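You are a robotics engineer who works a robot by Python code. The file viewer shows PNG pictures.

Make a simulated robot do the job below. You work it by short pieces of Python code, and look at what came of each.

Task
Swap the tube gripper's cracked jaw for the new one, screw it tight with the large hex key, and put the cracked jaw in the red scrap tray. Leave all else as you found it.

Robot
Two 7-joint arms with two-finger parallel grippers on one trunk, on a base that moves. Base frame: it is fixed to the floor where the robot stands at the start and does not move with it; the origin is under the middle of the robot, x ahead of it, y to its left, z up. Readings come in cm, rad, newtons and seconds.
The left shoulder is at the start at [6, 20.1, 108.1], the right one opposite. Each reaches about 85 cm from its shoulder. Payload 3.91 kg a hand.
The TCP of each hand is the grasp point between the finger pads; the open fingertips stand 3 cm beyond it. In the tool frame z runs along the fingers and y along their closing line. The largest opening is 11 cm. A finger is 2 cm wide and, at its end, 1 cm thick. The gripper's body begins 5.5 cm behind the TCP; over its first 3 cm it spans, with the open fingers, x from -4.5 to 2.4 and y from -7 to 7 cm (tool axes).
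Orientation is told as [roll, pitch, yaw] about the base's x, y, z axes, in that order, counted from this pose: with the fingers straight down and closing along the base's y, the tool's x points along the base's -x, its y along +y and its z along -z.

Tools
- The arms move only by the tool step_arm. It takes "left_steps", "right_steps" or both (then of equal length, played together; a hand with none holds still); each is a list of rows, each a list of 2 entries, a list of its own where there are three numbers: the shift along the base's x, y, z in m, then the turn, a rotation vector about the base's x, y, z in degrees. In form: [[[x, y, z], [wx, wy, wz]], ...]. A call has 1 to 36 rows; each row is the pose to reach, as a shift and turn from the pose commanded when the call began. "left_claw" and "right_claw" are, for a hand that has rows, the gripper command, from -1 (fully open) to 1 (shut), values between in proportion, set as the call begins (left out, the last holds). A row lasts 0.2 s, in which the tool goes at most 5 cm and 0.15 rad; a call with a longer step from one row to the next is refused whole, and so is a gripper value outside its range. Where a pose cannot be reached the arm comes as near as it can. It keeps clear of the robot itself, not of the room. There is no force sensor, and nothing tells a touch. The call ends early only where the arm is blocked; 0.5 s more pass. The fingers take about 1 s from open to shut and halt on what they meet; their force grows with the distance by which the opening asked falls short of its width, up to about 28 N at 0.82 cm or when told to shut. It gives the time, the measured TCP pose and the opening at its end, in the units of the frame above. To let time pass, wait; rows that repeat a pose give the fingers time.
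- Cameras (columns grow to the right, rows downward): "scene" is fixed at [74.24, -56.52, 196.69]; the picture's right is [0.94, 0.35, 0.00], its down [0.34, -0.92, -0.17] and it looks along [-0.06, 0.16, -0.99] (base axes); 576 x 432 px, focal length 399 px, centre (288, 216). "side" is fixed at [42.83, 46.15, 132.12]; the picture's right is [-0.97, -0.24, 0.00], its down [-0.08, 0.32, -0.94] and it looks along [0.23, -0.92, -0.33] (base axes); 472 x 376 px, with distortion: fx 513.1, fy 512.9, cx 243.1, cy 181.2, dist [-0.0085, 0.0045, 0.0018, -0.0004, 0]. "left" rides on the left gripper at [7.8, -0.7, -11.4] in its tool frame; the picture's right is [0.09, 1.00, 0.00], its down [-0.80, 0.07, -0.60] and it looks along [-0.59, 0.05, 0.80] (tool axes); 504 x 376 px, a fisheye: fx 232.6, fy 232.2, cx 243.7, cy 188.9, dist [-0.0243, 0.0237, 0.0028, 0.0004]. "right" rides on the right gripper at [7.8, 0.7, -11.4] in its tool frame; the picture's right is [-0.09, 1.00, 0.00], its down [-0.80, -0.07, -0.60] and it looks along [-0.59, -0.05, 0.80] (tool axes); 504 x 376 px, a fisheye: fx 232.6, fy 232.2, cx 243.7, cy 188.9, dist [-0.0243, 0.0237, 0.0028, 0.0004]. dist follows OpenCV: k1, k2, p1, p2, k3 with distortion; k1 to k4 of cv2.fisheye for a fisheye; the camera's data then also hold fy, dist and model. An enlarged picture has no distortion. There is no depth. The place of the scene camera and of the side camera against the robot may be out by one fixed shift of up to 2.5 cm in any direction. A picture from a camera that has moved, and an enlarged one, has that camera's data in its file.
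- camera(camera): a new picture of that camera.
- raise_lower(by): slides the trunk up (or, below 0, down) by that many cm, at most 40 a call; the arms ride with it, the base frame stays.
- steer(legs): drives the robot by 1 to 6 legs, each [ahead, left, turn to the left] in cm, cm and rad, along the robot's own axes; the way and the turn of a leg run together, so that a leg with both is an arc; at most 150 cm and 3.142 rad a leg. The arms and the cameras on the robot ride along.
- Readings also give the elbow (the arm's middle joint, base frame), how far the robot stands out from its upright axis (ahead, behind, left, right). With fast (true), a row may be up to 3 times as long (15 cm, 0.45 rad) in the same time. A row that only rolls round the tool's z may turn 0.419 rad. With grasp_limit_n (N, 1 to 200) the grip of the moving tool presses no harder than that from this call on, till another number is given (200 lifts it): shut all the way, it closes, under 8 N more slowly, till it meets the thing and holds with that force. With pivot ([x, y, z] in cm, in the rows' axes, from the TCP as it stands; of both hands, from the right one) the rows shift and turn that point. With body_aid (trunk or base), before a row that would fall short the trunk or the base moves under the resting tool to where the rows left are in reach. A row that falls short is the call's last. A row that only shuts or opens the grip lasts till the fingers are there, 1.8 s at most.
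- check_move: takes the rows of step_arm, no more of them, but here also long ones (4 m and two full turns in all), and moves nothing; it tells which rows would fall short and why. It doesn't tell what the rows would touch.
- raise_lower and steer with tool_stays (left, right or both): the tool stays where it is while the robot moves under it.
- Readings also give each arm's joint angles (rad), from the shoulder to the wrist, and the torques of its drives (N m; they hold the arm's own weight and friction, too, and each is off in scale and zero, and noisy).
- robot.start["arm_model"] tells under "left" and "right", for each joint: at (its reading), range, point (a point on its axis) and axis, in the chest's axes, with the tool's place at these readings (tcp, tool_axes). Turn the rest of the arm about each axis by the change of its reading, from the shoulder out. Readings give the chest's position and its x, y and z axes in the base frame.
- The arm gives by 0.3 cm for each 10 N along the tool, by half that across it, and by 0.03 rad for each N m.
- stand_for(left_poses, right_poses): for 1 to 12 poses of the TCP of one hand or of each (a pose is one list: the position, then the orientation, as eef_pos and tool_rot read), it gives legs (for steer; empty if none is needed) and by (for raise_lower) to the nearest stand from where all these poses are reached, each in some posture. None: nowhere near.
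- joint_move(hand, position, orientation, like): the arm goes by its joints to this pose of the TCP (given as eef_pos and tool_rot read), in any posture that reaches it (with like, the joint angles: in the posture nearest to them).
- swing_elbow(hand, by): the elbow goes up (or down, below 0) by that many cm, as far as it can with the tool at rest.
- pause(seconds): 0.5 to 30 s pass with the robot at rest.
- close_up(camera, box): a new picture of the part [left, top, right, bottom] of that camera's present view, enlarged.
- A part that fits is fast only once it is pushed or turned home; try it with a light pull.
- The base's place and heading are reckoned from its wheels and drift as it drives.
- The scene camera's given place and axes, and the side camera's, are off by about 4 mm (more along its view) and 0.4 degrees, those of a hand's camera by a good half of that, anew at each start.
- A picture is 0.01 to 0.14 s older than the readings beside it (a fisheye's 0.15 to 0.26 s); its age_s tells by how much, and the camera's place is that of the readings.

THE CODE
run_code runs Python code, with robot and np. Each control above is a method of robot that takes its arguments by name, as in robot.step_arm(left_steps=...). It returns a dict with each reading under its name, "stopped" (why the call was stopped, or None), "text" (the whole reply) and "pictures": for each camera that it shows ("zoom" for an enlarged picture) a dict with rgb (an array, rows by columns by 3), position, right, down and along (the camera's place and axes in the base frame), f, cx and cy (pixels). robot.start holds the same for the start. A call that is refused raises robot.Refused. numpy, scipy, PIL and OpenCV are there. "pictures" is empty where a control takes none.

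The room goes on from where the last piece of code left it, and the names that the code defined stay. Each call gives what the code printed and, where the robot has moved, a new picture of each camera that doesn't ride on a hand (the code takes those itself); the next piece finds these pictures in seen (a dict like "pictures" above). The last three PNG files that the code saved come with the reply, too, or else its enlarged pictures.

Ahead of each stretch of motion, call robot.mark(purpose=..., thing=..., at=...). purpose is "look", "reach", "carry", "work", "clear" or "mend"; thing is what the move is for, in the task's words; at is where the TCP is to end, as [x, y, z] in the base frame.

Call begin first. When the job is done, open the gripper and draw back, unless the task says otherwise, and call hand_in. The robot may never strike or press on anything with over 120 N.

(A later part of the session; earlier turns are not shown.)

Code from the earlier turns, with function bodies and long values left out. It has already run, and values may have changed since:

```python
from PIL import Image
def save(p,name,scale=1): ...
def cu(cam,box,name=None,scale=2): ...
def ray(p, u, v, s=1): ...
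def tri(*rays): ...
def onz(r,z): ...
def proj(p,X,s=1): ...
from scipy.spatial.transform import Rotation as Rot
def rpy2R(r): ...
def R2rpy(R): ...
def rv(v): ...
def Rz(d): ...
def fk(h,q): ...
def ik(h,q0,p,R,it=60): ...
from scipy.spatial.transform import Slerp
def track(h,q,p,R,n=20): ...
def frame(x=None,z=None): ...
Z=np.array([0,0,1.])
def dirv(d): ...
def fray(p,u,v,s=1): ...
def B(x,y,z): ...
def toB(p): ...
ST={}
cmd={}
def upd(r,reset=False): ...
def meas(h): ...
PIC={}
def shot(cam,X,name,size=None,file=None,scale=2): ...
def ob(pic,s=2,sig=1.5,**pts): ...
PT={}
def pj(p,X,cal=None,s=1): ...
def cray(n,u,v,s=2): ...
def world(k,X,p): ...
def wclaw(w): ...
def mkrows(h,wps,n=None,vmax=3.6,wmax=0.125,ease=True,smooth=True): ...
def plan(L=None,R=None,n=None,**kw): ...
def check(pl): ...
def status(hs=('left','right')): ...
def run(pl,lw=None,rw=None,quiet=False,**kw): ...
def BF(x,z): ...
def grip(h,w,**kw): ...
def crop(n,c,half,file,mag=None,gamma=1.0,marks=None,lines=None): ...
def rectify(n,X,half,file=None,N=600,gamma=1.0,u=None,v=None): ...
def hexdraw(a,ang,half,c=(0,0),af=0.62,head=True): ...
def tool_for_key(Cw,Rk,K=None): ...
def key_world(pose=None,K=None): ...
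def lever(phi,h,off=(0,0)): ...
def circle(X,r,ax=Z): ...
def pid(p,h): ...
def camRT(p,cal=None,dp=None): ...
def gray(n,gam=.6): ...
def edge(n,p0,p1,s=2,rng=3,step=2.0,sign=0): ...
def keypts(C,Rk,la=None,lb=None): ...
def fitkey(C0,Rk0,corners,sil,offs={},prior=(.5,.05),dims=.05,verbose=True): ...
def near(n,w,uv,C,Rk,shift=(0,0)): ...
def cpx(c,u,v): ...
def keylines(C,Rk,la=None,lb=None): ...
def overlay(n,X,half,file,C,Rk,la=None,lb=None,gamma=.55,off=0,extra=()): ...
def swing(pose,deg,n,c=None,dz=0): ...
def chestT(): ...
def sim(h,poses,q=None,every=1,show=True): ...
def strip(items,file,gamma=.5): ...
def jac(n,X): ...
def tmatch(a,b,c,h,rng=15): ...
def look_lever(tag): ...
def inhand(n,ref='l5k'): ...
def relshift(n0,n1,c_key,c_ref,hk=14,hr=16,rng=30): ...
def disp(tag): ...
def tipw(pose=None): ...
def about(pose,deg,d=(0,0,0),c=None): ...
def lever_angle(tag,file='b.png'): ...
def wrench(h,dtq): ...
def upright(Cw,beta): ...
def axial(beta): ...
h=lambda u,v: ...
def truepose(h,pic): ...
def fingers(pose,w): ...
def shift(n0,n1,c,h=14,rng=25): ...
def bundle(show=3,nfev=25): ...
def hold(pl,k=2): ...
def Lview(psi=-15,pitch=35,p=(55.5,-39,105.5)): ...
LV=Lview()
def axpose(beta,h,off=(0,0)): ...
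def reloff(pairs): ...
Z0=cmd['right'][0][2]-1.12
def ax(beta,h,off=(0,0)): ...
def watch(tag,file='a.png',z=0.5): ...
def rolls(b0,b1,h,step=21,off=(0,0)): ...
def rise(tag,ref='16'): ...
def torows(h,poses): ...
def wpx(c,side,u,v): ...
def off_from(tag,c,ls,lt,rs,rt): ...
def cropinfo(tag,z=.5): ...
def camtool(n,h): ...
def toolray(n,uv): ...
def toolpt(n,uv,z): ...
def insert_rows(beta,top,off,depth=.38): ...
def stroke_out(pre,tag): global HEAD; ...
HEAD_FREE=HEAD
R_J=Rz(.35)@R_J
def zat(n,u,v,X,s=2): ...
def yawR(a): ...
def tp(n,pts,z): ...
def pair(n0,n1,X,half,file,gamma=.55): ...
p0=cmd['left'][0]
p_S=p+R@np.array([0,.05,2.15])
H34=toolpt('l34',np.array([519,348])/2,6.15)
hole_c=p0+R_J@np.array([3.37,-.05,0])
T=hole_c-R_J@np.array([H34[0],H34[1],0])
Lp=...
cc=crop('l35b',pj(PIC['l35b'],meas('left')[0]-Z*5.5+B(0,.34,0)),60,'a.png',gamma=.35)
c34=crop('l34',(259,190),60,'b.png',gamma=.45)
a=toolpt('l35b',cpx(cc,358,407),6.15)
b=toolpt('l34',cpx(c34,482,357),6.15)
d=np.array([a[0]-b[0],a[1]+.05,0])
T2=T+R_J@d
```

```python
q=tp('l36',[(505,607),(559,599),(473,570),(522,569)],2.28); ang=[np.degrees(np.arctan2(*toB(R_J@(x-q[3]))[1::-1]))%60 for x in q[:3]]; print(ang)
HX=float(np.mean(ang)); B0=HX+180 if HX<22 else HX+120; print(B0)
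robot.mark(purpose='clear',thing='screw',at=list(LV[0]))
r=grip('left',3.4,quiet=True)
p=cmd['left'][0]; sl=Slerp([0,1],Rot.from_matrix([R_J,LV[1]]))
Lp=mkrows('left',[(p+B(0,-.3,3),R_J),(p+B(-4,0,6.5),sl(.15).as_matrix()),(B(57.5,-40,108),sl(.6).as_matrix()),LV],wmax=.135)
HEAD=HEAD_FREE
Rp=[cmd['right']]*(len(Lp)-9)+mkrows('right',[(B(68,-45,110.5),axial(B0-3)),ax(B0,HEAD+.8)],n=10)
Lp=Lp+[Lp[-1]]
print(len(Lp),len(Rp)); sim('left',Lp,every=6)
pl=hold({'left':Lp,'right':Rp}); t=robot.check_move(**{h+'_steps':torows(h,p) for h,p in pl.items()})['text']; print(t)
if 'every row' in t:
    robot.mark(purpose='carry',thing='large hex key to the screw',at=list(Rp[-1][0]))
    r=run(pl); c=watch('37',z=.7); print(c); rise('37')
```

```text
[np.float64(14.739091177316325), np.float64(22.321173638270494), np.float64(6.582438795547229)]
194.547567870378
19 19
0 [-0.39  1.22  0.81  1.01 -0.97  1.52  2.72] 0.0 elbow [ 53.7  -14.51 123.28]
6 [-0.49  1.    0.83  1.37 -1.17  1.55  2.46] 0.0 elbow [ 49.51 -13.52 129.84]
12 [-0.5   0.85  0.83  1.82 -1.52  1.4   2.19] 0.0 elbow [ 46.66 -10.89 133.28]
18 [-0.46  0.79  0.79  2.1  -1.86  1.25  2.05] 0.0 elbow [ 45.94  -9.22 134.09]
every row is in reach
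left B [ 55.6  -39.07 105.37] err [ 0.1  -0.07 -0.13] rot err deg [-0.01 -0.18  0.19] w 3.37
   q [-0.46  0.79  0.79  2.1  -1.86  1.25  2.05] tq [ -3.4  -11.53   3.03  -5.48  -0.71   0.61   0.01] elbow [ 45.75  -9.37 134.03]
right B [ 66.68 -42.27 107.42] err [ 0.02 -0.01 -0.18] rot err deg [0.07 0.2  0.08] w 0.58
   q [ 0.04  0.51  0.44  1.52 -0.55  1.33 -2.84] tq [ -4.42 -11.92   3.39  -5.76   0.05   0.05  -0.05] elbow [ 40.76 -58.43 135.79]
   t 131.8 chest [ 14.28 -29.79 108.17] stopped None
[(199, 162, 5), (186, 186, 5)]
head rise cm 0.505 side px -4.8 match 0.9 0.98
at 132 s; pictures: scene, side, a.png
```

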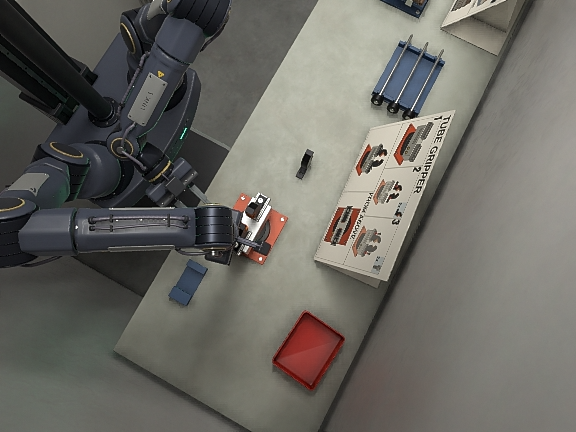

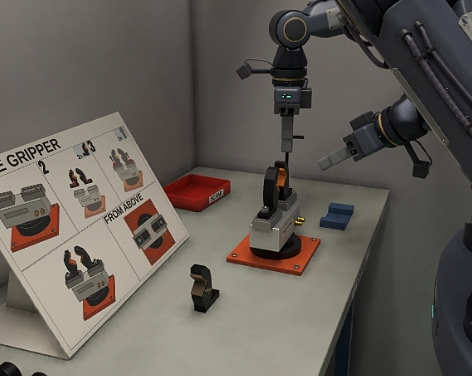

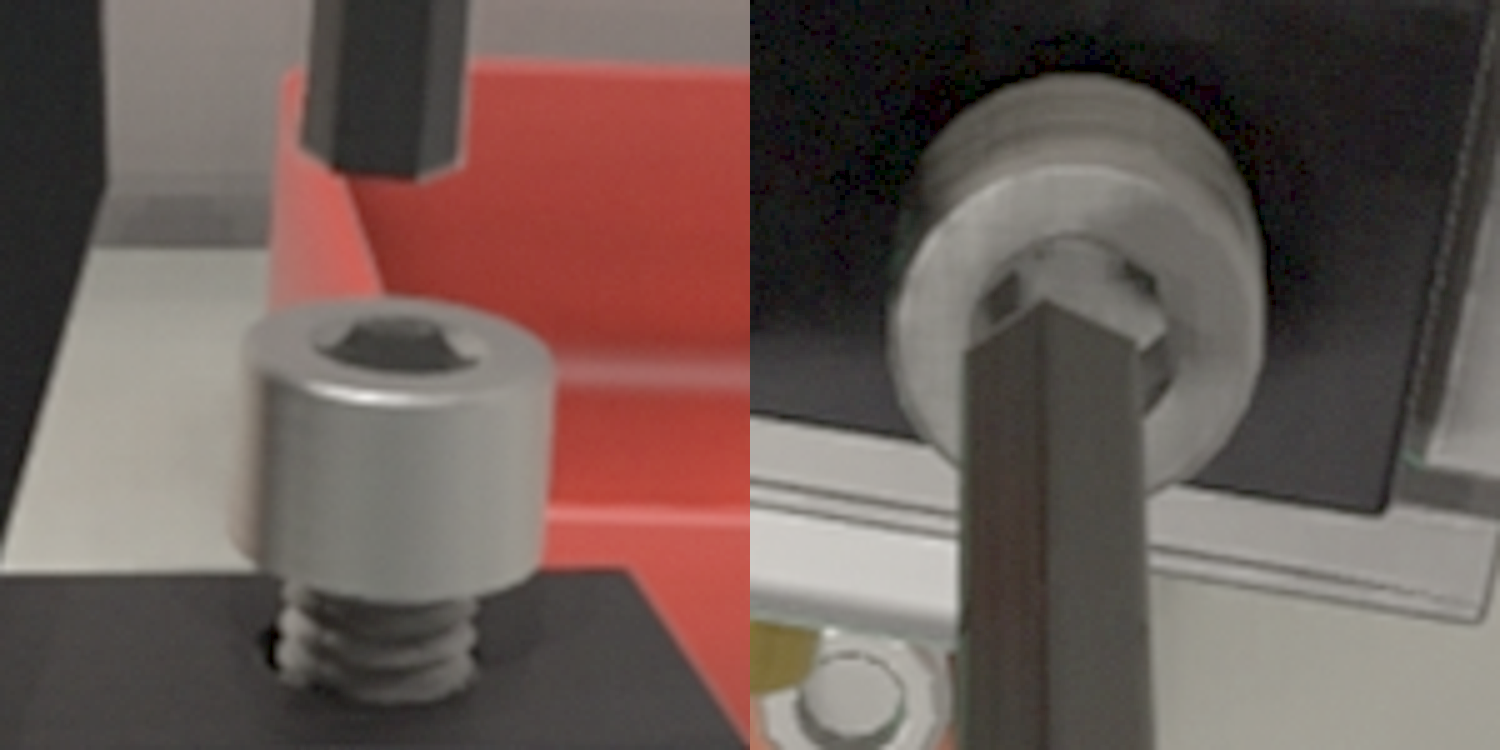

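```python
x=off_from('37',c,(401,344),(385,154),(1074,333),(1057,397))
print('tip height by command',cmd['right'][0][2]-Z0-.505)
def stroke_in(pre,tag,b0=197,b1=-166,back=True):
    global HEAD
    h=HEAD-.52+ZC
    r=run({'right':pre+[ax(b0-2,h)]+rolls(b0-2,b1,h,step=22)+[ax(b1+2,h+.3),ax(b1+3,h+.7),ax(b1+3,h+.9),ax(b1+3,h+.9)]},quiet=True)
    if r['stopped']: return
    c=watch(tag+'a'); new=rise(tag+'a'); gain=HEAD-new; HEAD=new
    if gain<0.09 or not back: status(['right']); print('gain',gain); return c
    r=run({'right':rolls(b1+3,b1+363,h+.9,step=23)+[ax(b1+363,h+.9)]*2})
    c=watch(tag); rise(tag); return c
ZC=0.0
HEAD=.505
robot.mark(purpose='work',thing='screw the new jaw on with the large hex key',at=list(ax(197,0)[0]))
r=run({'right':insert_rows(197,HEAD,(-x[0],-x[1]),depth=.42)+[ax(197,HEAD-.45)]})
c=watch('38'); rise('38')
```

```text
tip - socket [0.05 0.09 0.77] res [-1.06  0.07 -0.82 -0.31]
tip ray [ 0.14 -6.38]
tip height by command 0.8083534504712827
right B [ 66.69 -42.21 106.45] err [0.03 0.05 0.11] rot err deg [-0.25  0.22 -0.08] w 0.58
   q [ 0.04  0.53  0.44  1.54 -0.56  1.3  -2.87] tq [ -5.65 -11.34   3.89  -6.36   0.08  -0.63  -0.02] elbow [ 41.53 -58.4  135.28]
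   t 133.4 chest [ 14.26 -29.8  108.17] stopped None
head rise cm 0.502 side px -4.3 match 0.91 0.98
at 133 s; pictures: scene, side, a.png
```

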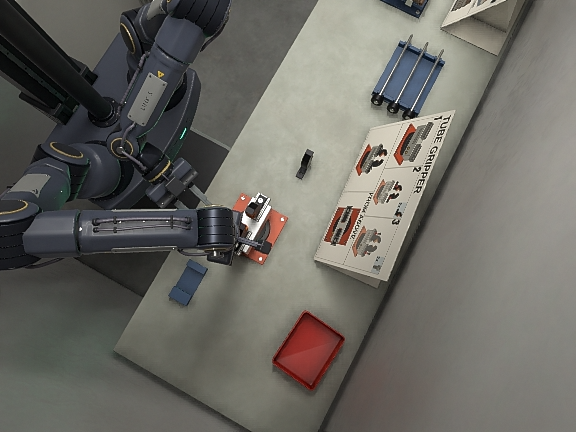

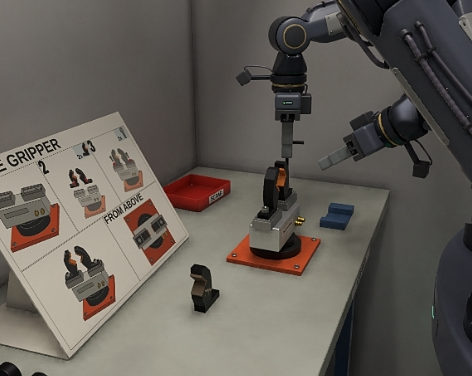

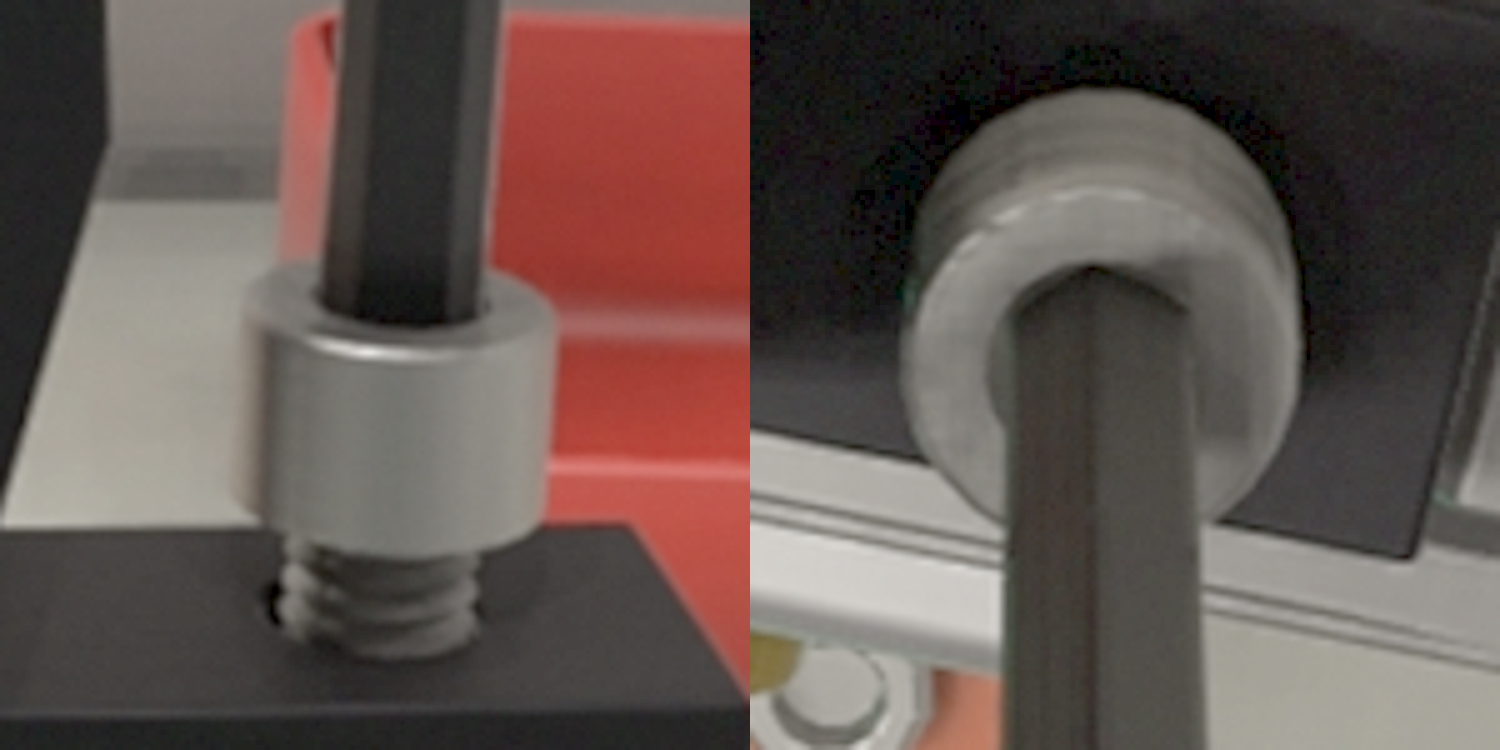

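```python
def ray22(tag,c,u,v):
    P=PIC['r'+tag]; return ((wpx(c,'r',u,v)-[P['cx'],P['cy']])/P['f']*22).round(3)
print('38 socket',ray22('38',c,1100,355),'key corner',ray22('38',c,1095,265))
print('37 key corner',ray22('37',cropinfo('37',.7),1046,297))
print('20 socket',ray22('20',cropinfo('20'),1085,255),' 19 corner',ray22('19',cropinfo('19'),1064,235))
print(crop('r38',pj(PIC['r38'],PT['cs']+Z*.5),40,'a.png',gamma=.5))
shot('side',meas('right')[0]-Z*4,'d38',None,'b.png'); shot('left',PT['cs']+Z*5,'l38b',110,'c.png')
```

```text
38 socket [ 0.13 -6.25] key corner [ 0.11 -6.57]
37 key corner [ 0.1  -6.74]
20 socket [ 0.16 -6.37]  19 corner [ 0.16 -6.79]
(223, 216, 12)
at 133 s; pictures: a.png, b.png, c.png
```

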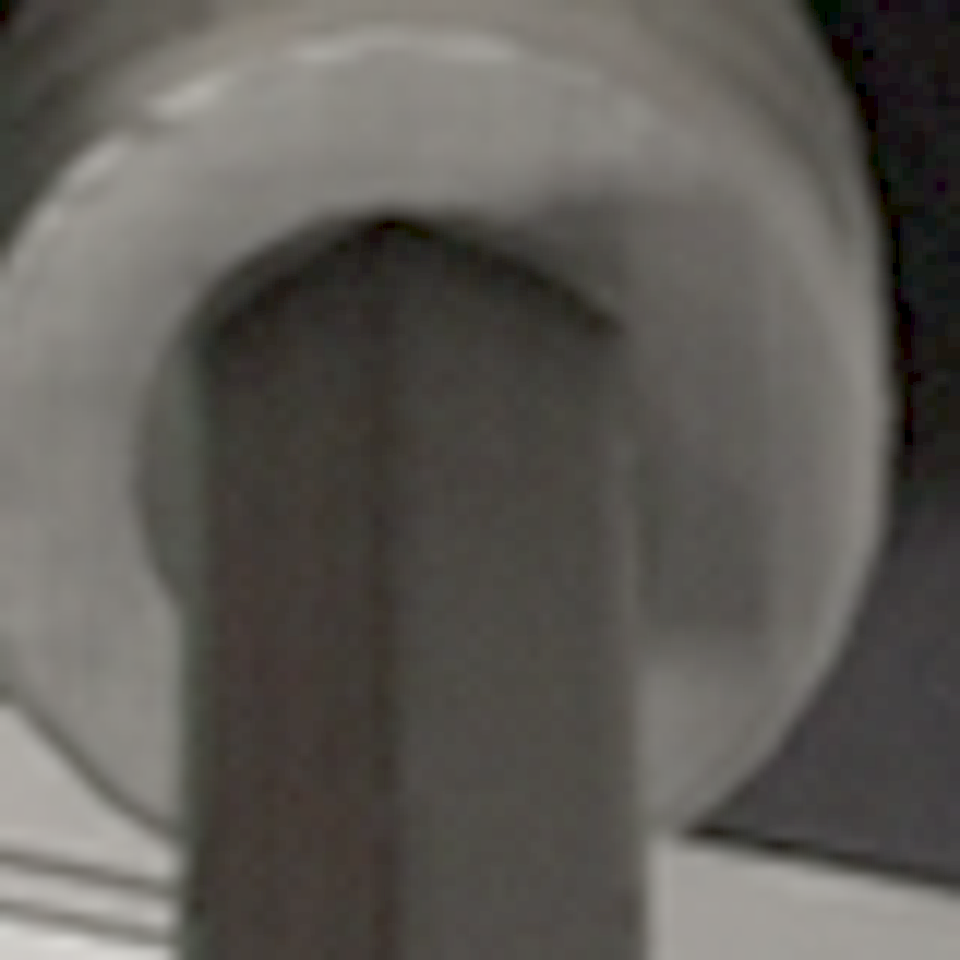

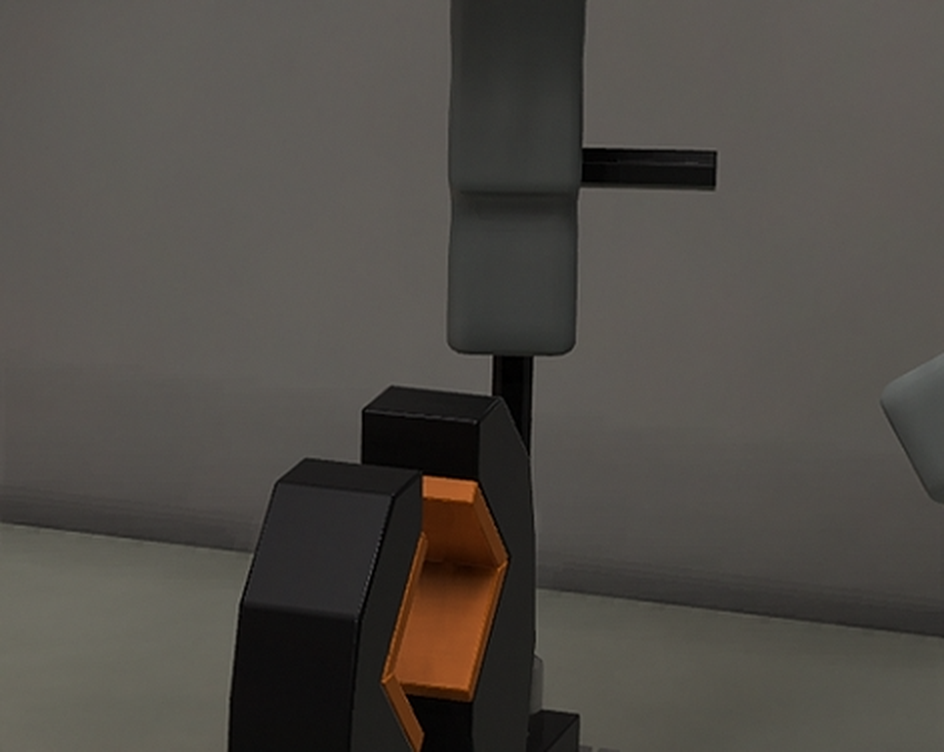

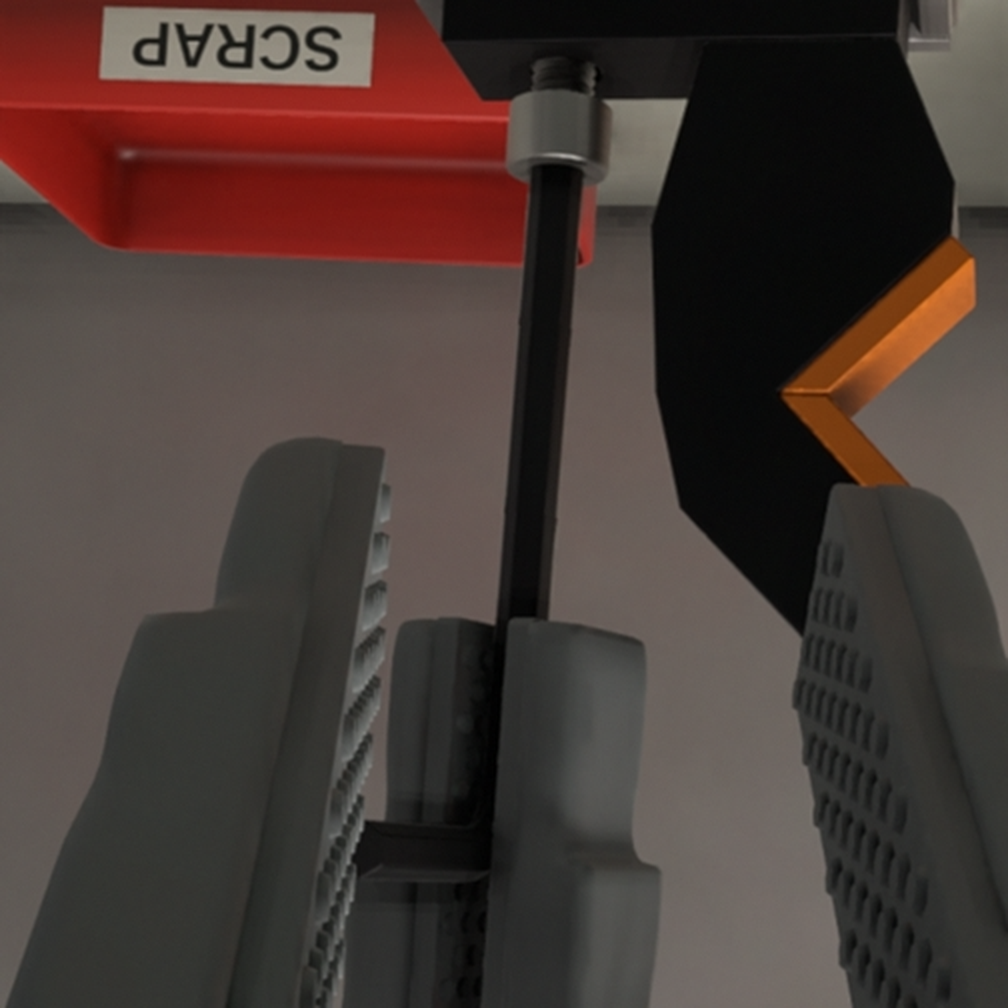

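```python
c=stroke_in([],'39',197,-166); print(c)
```

```text
head rise cm 0.38 side px -3.4 match 0.9 0.99
right B [ 66.75 -42.32 107.17] err [ 0.09 -0.06 -0.  ] rot err deg [0.1  0.27 0.14] w 0.58
   q [-0.01  0.5   0.37  1.53 -0.52  1.31 -2.91] tq [ -4.68 -11.46   2.89  -5.92   0.09   0.08  -0.03] elbow [ 40.32 -57.74 135.77]
   t 142.5 chest [ 14.28 -29.78 108.19] stopped None
head rise cm 0.382 side px -2.9 match 0.9 0.99
[(200, 152, 5), (188, 181, 5)]
at 143 s; pictures: scene, side, a.png
```

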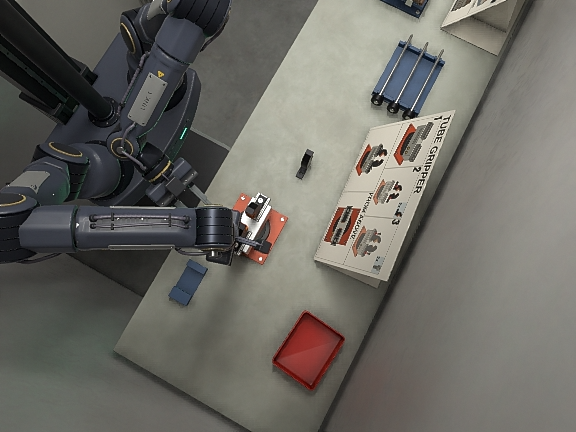

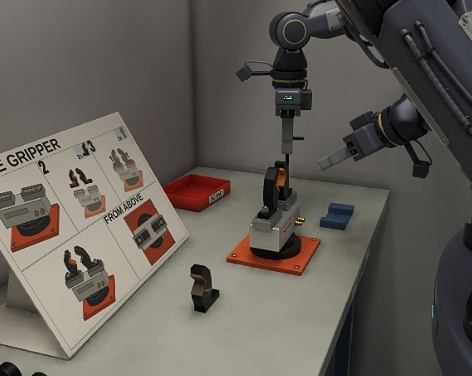

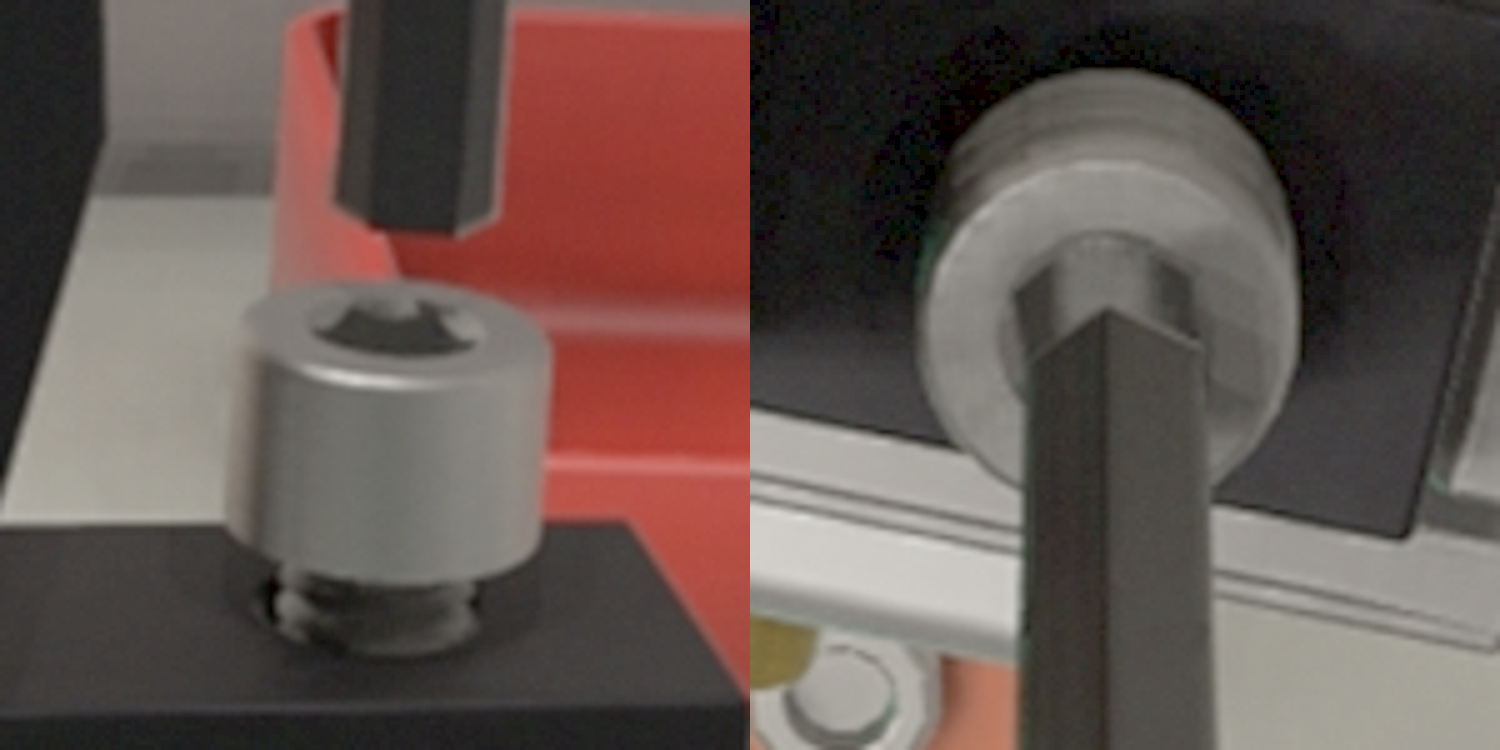

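```python
x=off_from('39',c,(397,325),(419,211),(1108,327),(1121,400))
c=stroke_in(insert_rows(197,HEAD,(-x[0],-x[1]),depth=.42),'40',197,-166); print(c)
```

```text
tip - socket [-0.06 -0.05  0.49] res [-0.36  0.03 -0.27 -0.12]
tip ray [ 0.17 -6.3 ]
head rise cm 0.253 side px -2.6 match 0.94 0.99
right B [ 66.88 -42.43 107.  ] err [ 0.22 -0.17 -0.05] rot err deg [-0.01  0.24  0.26] w 0.58
   q [-0.01  0.51  0.36  1.53 -0.52  1.3  -2.91] tq [ -4.77 -11.68   2.88  -5.58   0.06  -0.02  -0.01] elbow [ 40.5  -57.35 135.71]
   t 152.1 chest [ 14.43 -29.97 108.1 ] stopped None
head rise cm 0.252 side px -2.8 match 0.91 0.99
[(200, 152, 5), (188, 181, 5)]
at 152 s; pictures: scene, side, a.png
```

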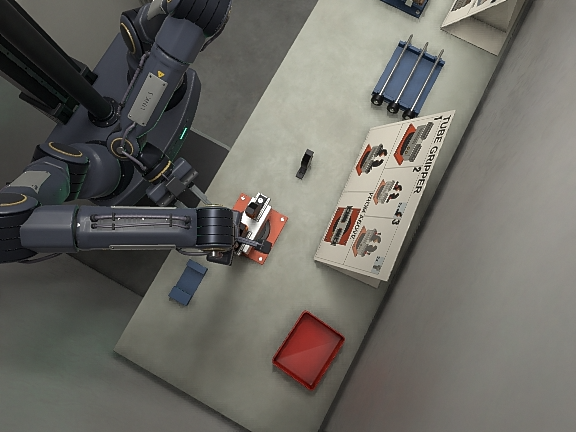

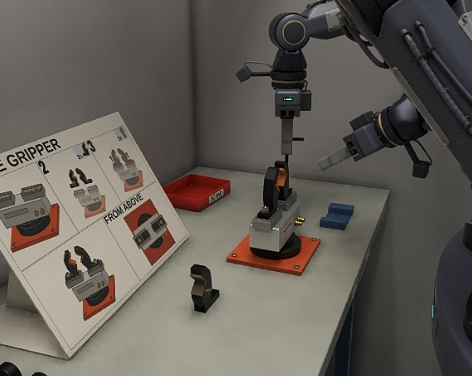

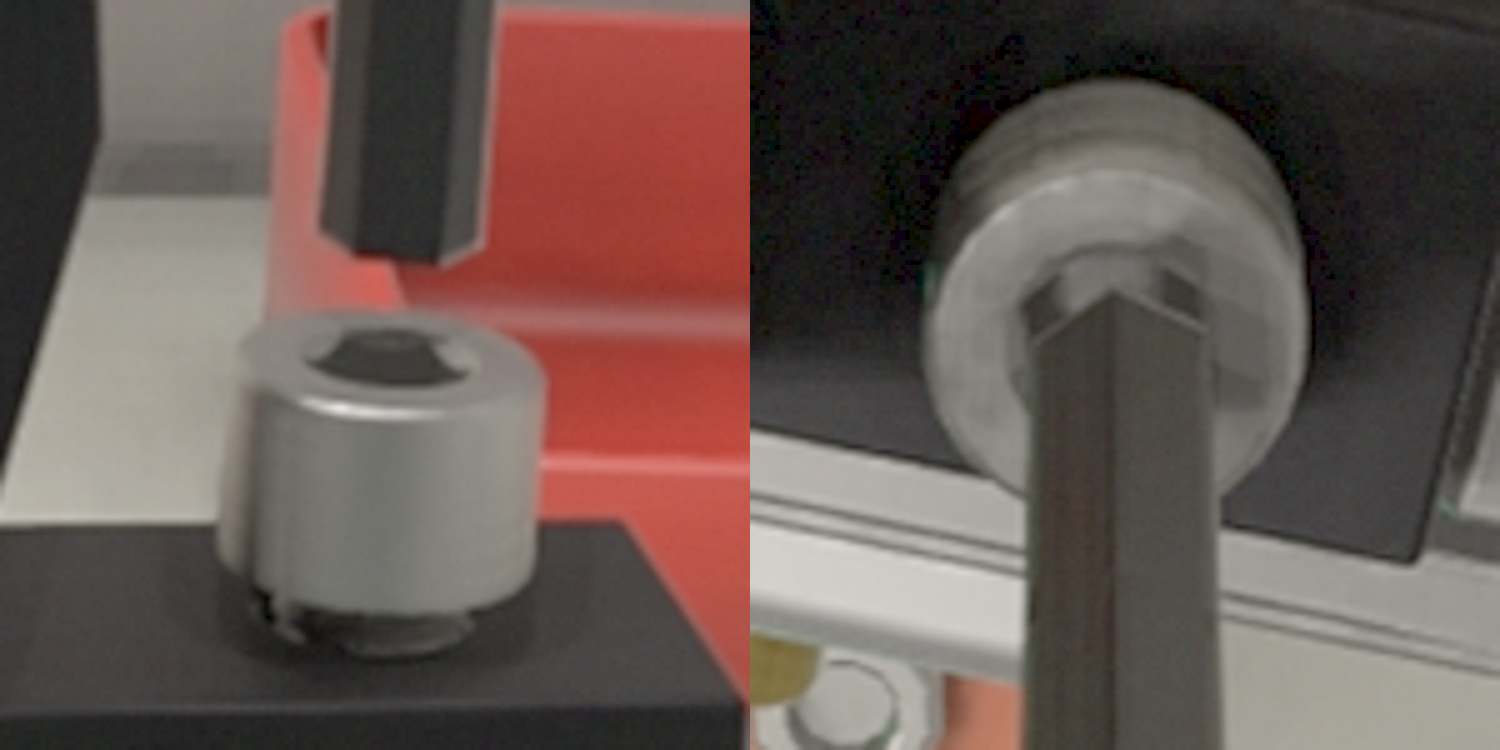

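```python
x=off_from('40',c,(392,356),(403,239),(1115,340),(1128,386))
c=stroke_in(insert_rows(197,HEAD,(-x[0],-x[1]),depth=.42),'41',197,-166); print(c)
```

```text
tip - socket [ 0.03 -0.03  0.47] res [-0.56  0.05 -0.42 -0.18]
tip ray [ 0.17 -6.34]
head rise cm 0.126 side px -2.2 match 0.96 0.99
right B [ 66.7  -42.29 106.75] err [ 0.05 -0.03 -0.17] rot err deg [-0.05  0.16  0.32] w 0.58
   q [-0.03  0.5   0.34  1.54 -0.52  1.29 -2.92] tq [ -4.16 -11.65   3.5   -5.3    0.09   0.1   -0.08] elbow [ 40.55 -57.23 136.08]
   t 162.0 chest [ 14.42 -29.97 108.07] stopped None
head rise cm 0.127 side px -1.5 match 0.95 0.99
[(200, 153, 5), (186, 182, 5)]
at 162 s; pictures: scene, side, a.png
```

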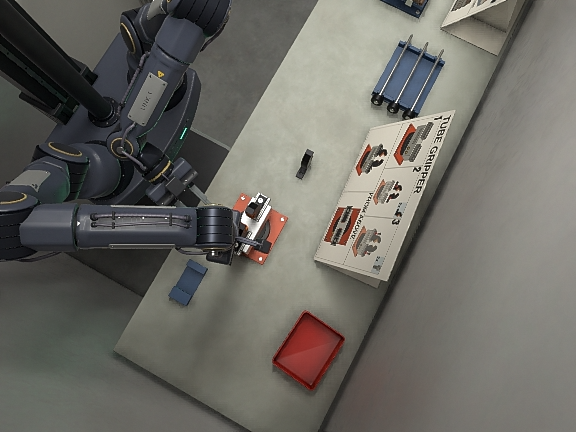

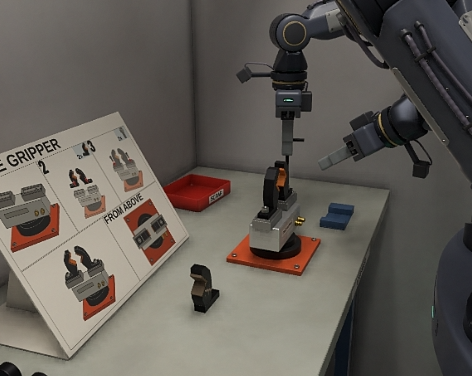

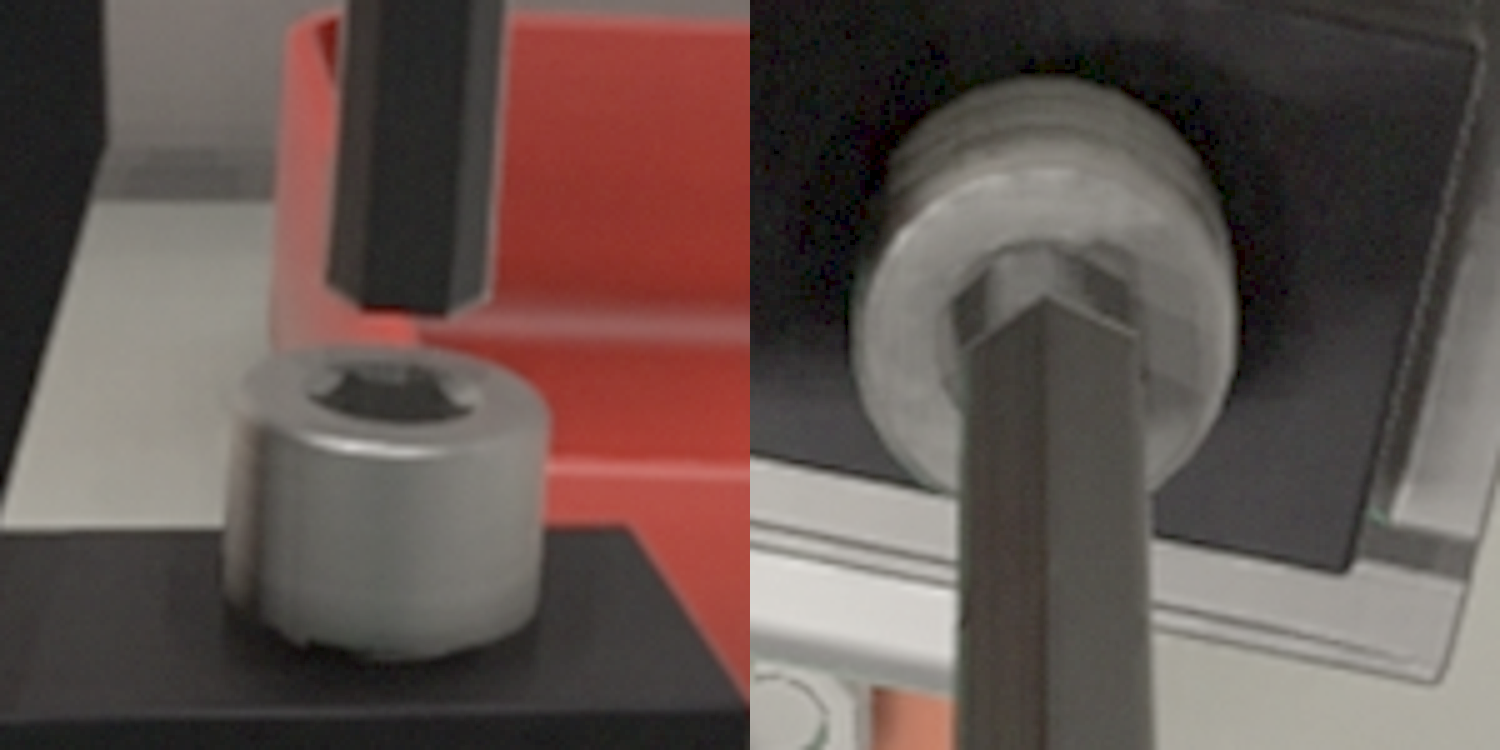

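```python
x=off_from('41',c,(394,390),(411,290),(1044,337),(1058,391))
h=HEAD-.52
r=run({'right':insert_rows(197,HEAD,(-x[0],-x[1]),depth=.42)+[ax(195,h)]+rolls(195,-135,h,step=22)+[ax(b,h) for b in(-141,-147,-152)]})
watch('42'); rise('42')
```

```text
tip - socket [-0.02 -0.04  0.42] res [-0.29  0.03 -0.21 -0.09]
tip ray [ 0.16 -6.35]
right B [ 66.67 -42.29 105.86] err [ 0.02 -0.03 -0.03] rot err deg [-0.    0.13  0.03] w 0.58
   q [-0.89  0.68 -0.98  1.56  0.22  1.18  2.61] tq [-4.98 -9.14 -1.4  -5.98  0.35  0.05  0.06] elbow [ 37.63 -40.87 138.36]
   t 167.3 chest [ 14.43 -29.94 108.09] stopped None
head rise cm 0.006 side px -1.5 match 0.97 0.99
at 167 s; pictures: scene, side, a.png
```

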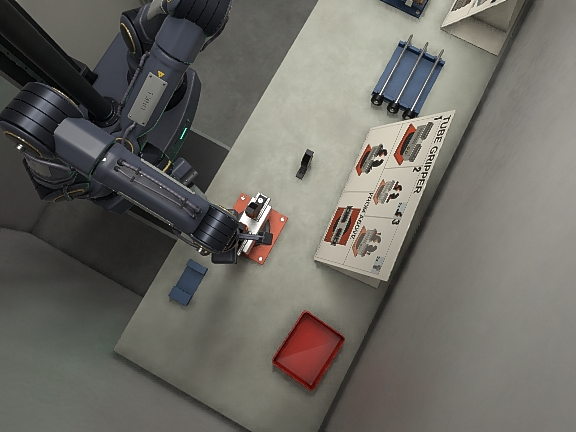

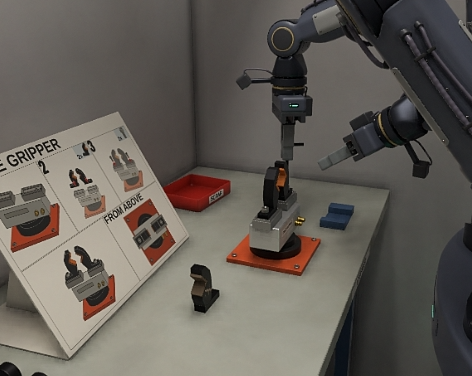

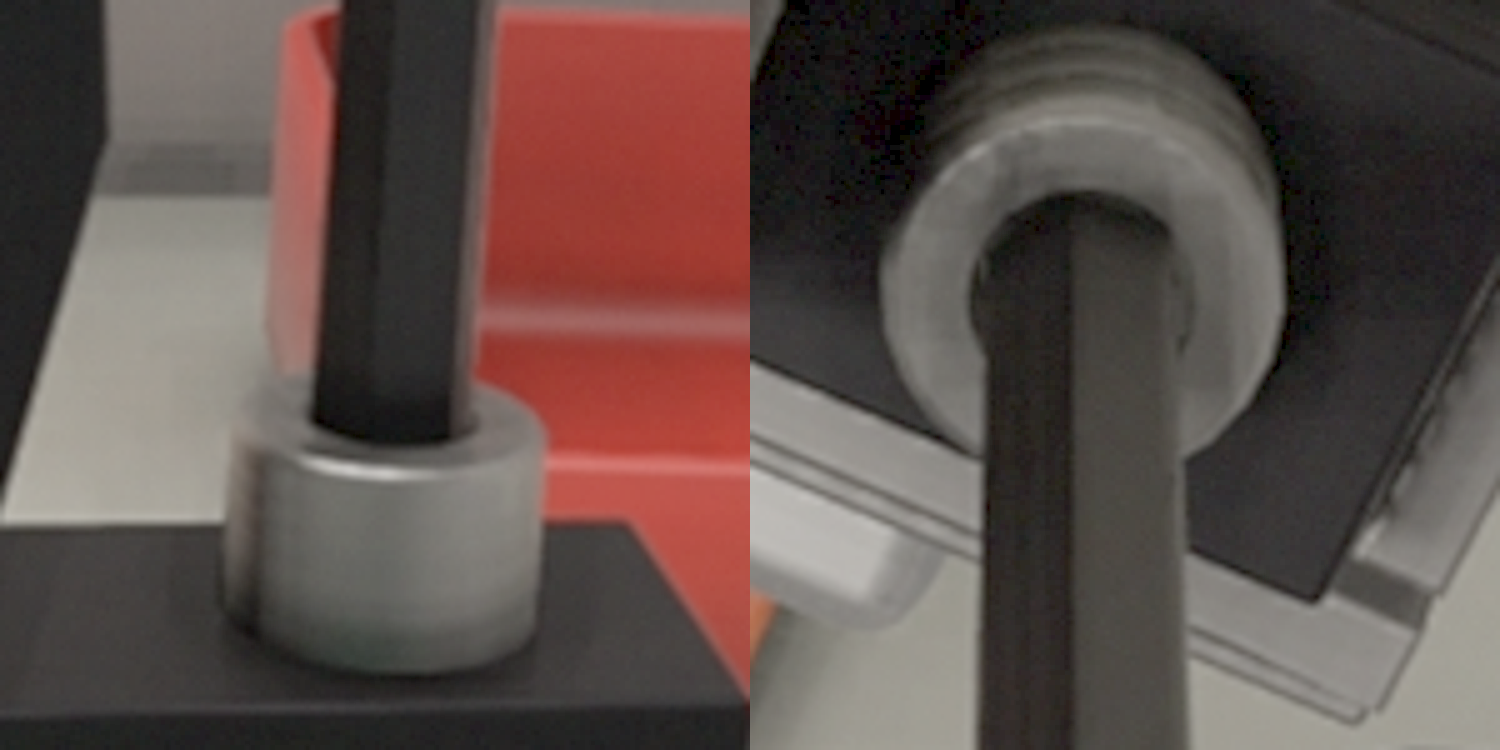

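```python
bcur=-152
for b in(-163,-172,-180):
    rows=[ax((bcur+b)/2,h),ax(b,h)]
    t=robot.check_move(right_steps=torows('right',rows))['text']
    if 'every row' not in t: print(t); break
    r=run({'right':rows}); bcur=b
    if ST['right_joint torques'][6]>0.22 or ST['right_width']>0.63: break
print(bcur); watch('43'); rise('43')
```

```text
right B [ 66.7  -42.28 105.86] err [ 0.04 -0.02 -0.03] rot err deg [-0.21  0.29  0.32] w 0.58
   q [-0.92  0.71 -1.02  1.55  0.26  1.19  2.76] tq [-4.09 -8.81 -2.08 -6.25  0.24  0.19  0.14] elbow [ 37.71 -39.99 138.39]
   t 168.1 chest [ 14.43 -29.94 108.09] stopped None
right B [ 66.69 -42.27 105.86] err [ 0.03 -0.01 -0.03] rot err deg [-0.08  0.16  0.44] w 0.57
   q [-0.96  0.76 -1.12  1.55  0.34  1.21  2.85] tq [-4.38 -9.03 -2.13 -5.49  0.01  0.2   0.16] elbow [ 37.45 -38.15 137.63]
   t 169.0 chest [ 14.44 -29.95 108.07] stopped None
right B [ 66.72 -42.27 105.86] err [ 0.06 -0.01 -0.03] rot err deg [0.06 0.29 0.4 ] w 0.57
   q [-0.99  0.81 -1.2   1.55  0.41  1.23  2.94] tq [-5.05 -8.94 -2.65 -5.74  0.23  0.24  0.18] elbow [ 37.62 -36.27 137.06]
   t 169.7 chest [ 14.4  -29.83 108.01] stopped None
-180
head rise cm 0.007 side px -1.5 match 0.96 0.99
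at 170 s; pictures: scene, side, a.png
```

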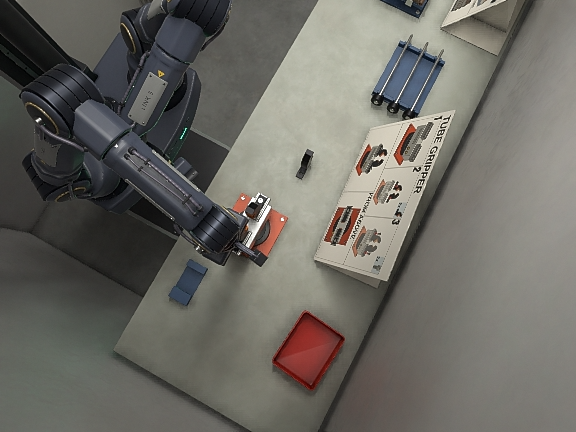

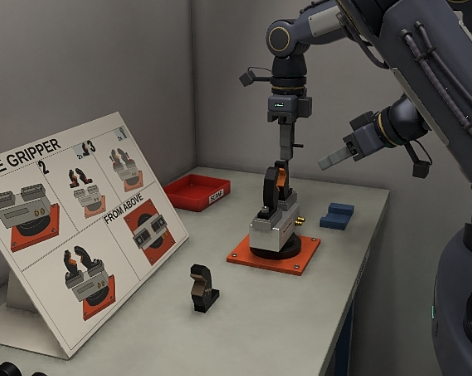

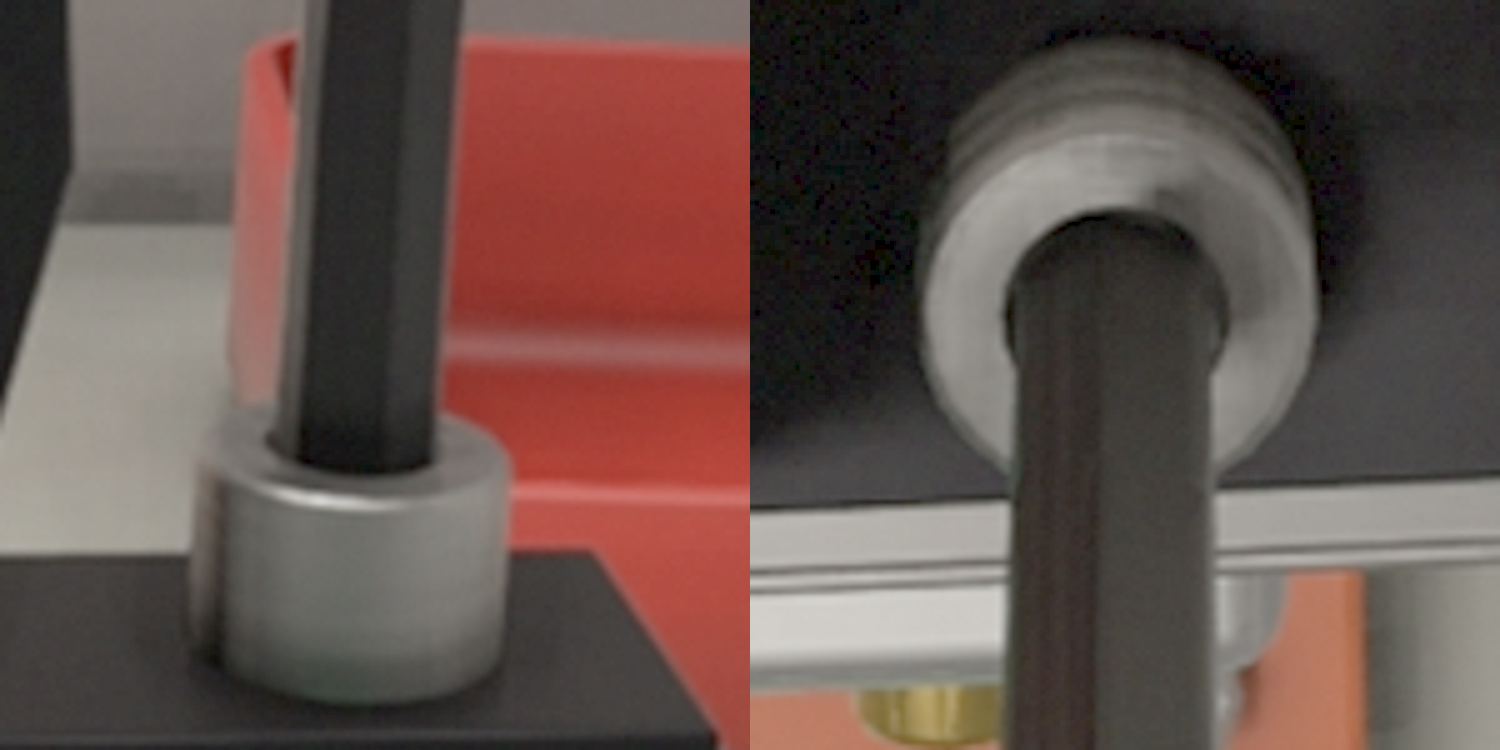

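```python
HEAD=0.0
r=run({'right':[ax(-178,h+.25),ax(-177,h+.7),ax(-177,h+1.0)]+rolls(-177,63,h+1.0,step=23)+[ax(63,h+1.0)]*2})
c=watch('44'); rise('44'); print(c)
a=rectify('r44',PT['cs'],1.0,N=600,gamma=.5); Image.fromarray(np.hstack([a,hexdraw(a,3,1.0)])).save('b.png')
```

```text
right B [ 66.8  -42.34 106.84] err [ 0.14 -0.09 -0.05] rot err deg [ 0.15 -0.08  0.29] w 0.57
   q [-0.45  0.49 -0.25  1.54 -0.24  1.21 -0.79] tq [ -4.82 -10.59   1.5   -5.73  -0.09   0.09   0.  ] elbow [ 38.85 -51.35 138.48]
   t 173.3 chest [ 14.38 -29.86 108.02] stopped None
head rise cm 0.015 side px -0.5 match 0.95 0.98
[(201, 152, 5), (188, 182, 5)]
at 173 s; pictures: scene, side, a.png, b.png
```

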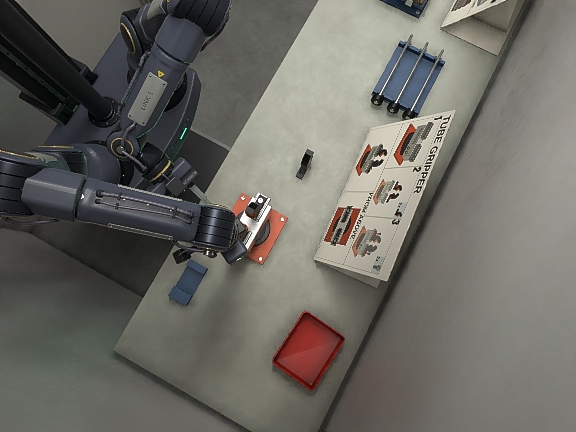

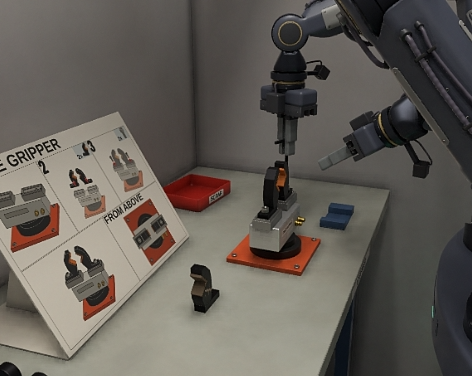

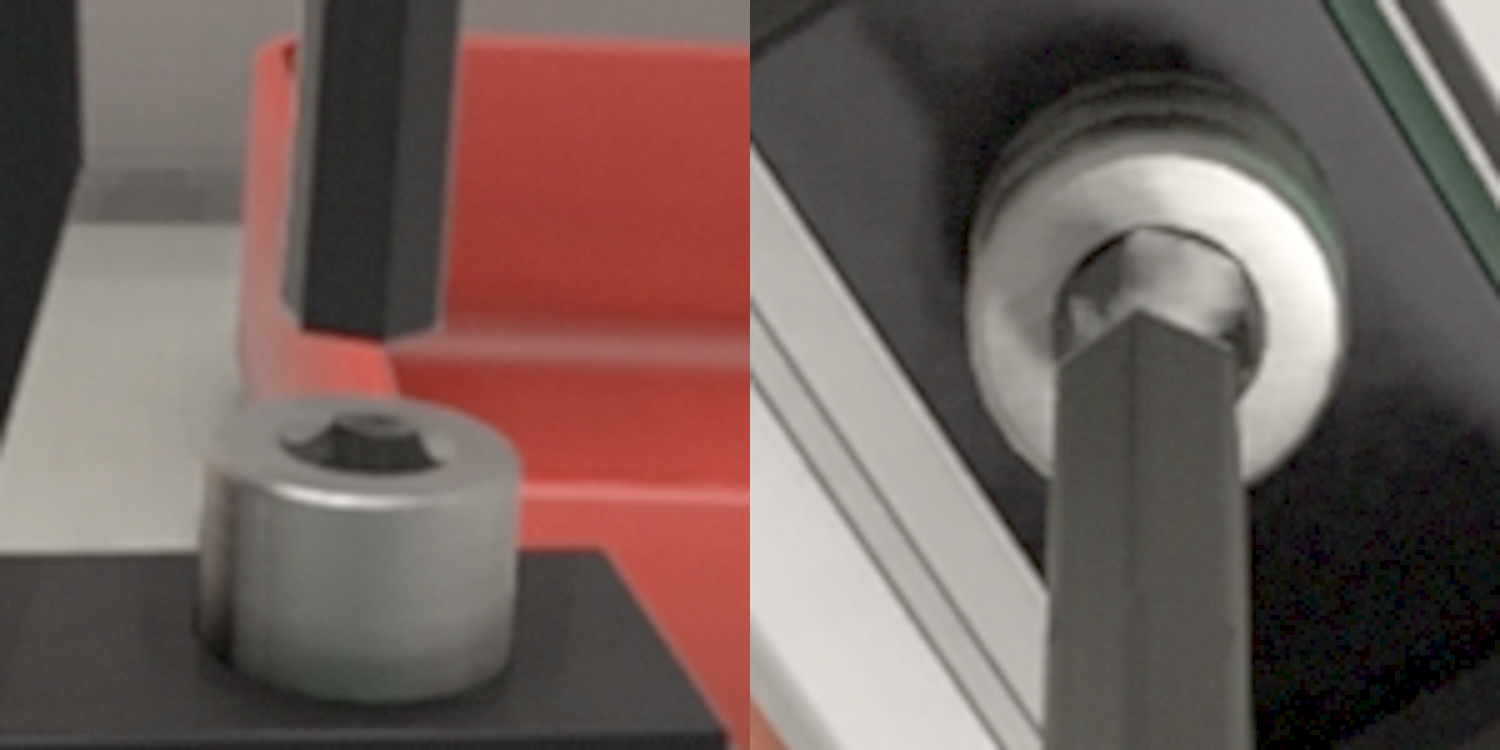

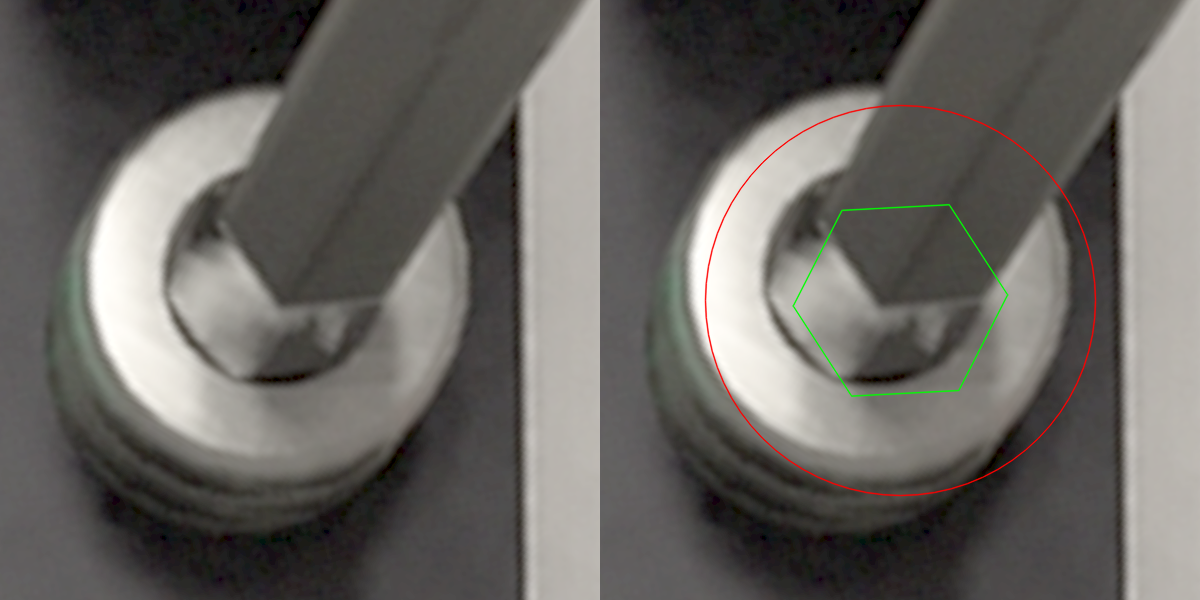

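```python
x=off_from('44',c,(362,440),(361,315),(1160,325),(1150,398))
h=-.47
r=run({'right':[ax(67,.35,(-x[0],-x[1]))]+insert_rows(70,0,(-x[0],-x[1]),depth=.44)+[ax(69,h)]})
c=watch('45'); shot('side',meas('right')[0]-Z*4,'d45',None,'b.png')
```

```text
tip - socket [0.06 0.04 0.5 ] res [ 0.51  0.23 -0.08 -0.43]
tip ray [ 0.2  -6.36]
right B [ 66.8  -42.35 105.83] err [ 0.15 -0.1   0.01] rot err deg [0.03 0.23 0.19] w 0.57
   q [-0.42  0.5  -0.23  1.55 -0.25  1.19 -0.89] tq [-4.59 -9.26  1.33 -5.76  0.19 -0.14  0.  ] elbow [ 39.26 -51.18 138.28]
   t 175.0 chest [ 14.35 -29.86 108.02] stopped None
at 175 s; pictures: scene, side, a.png, b.png
```

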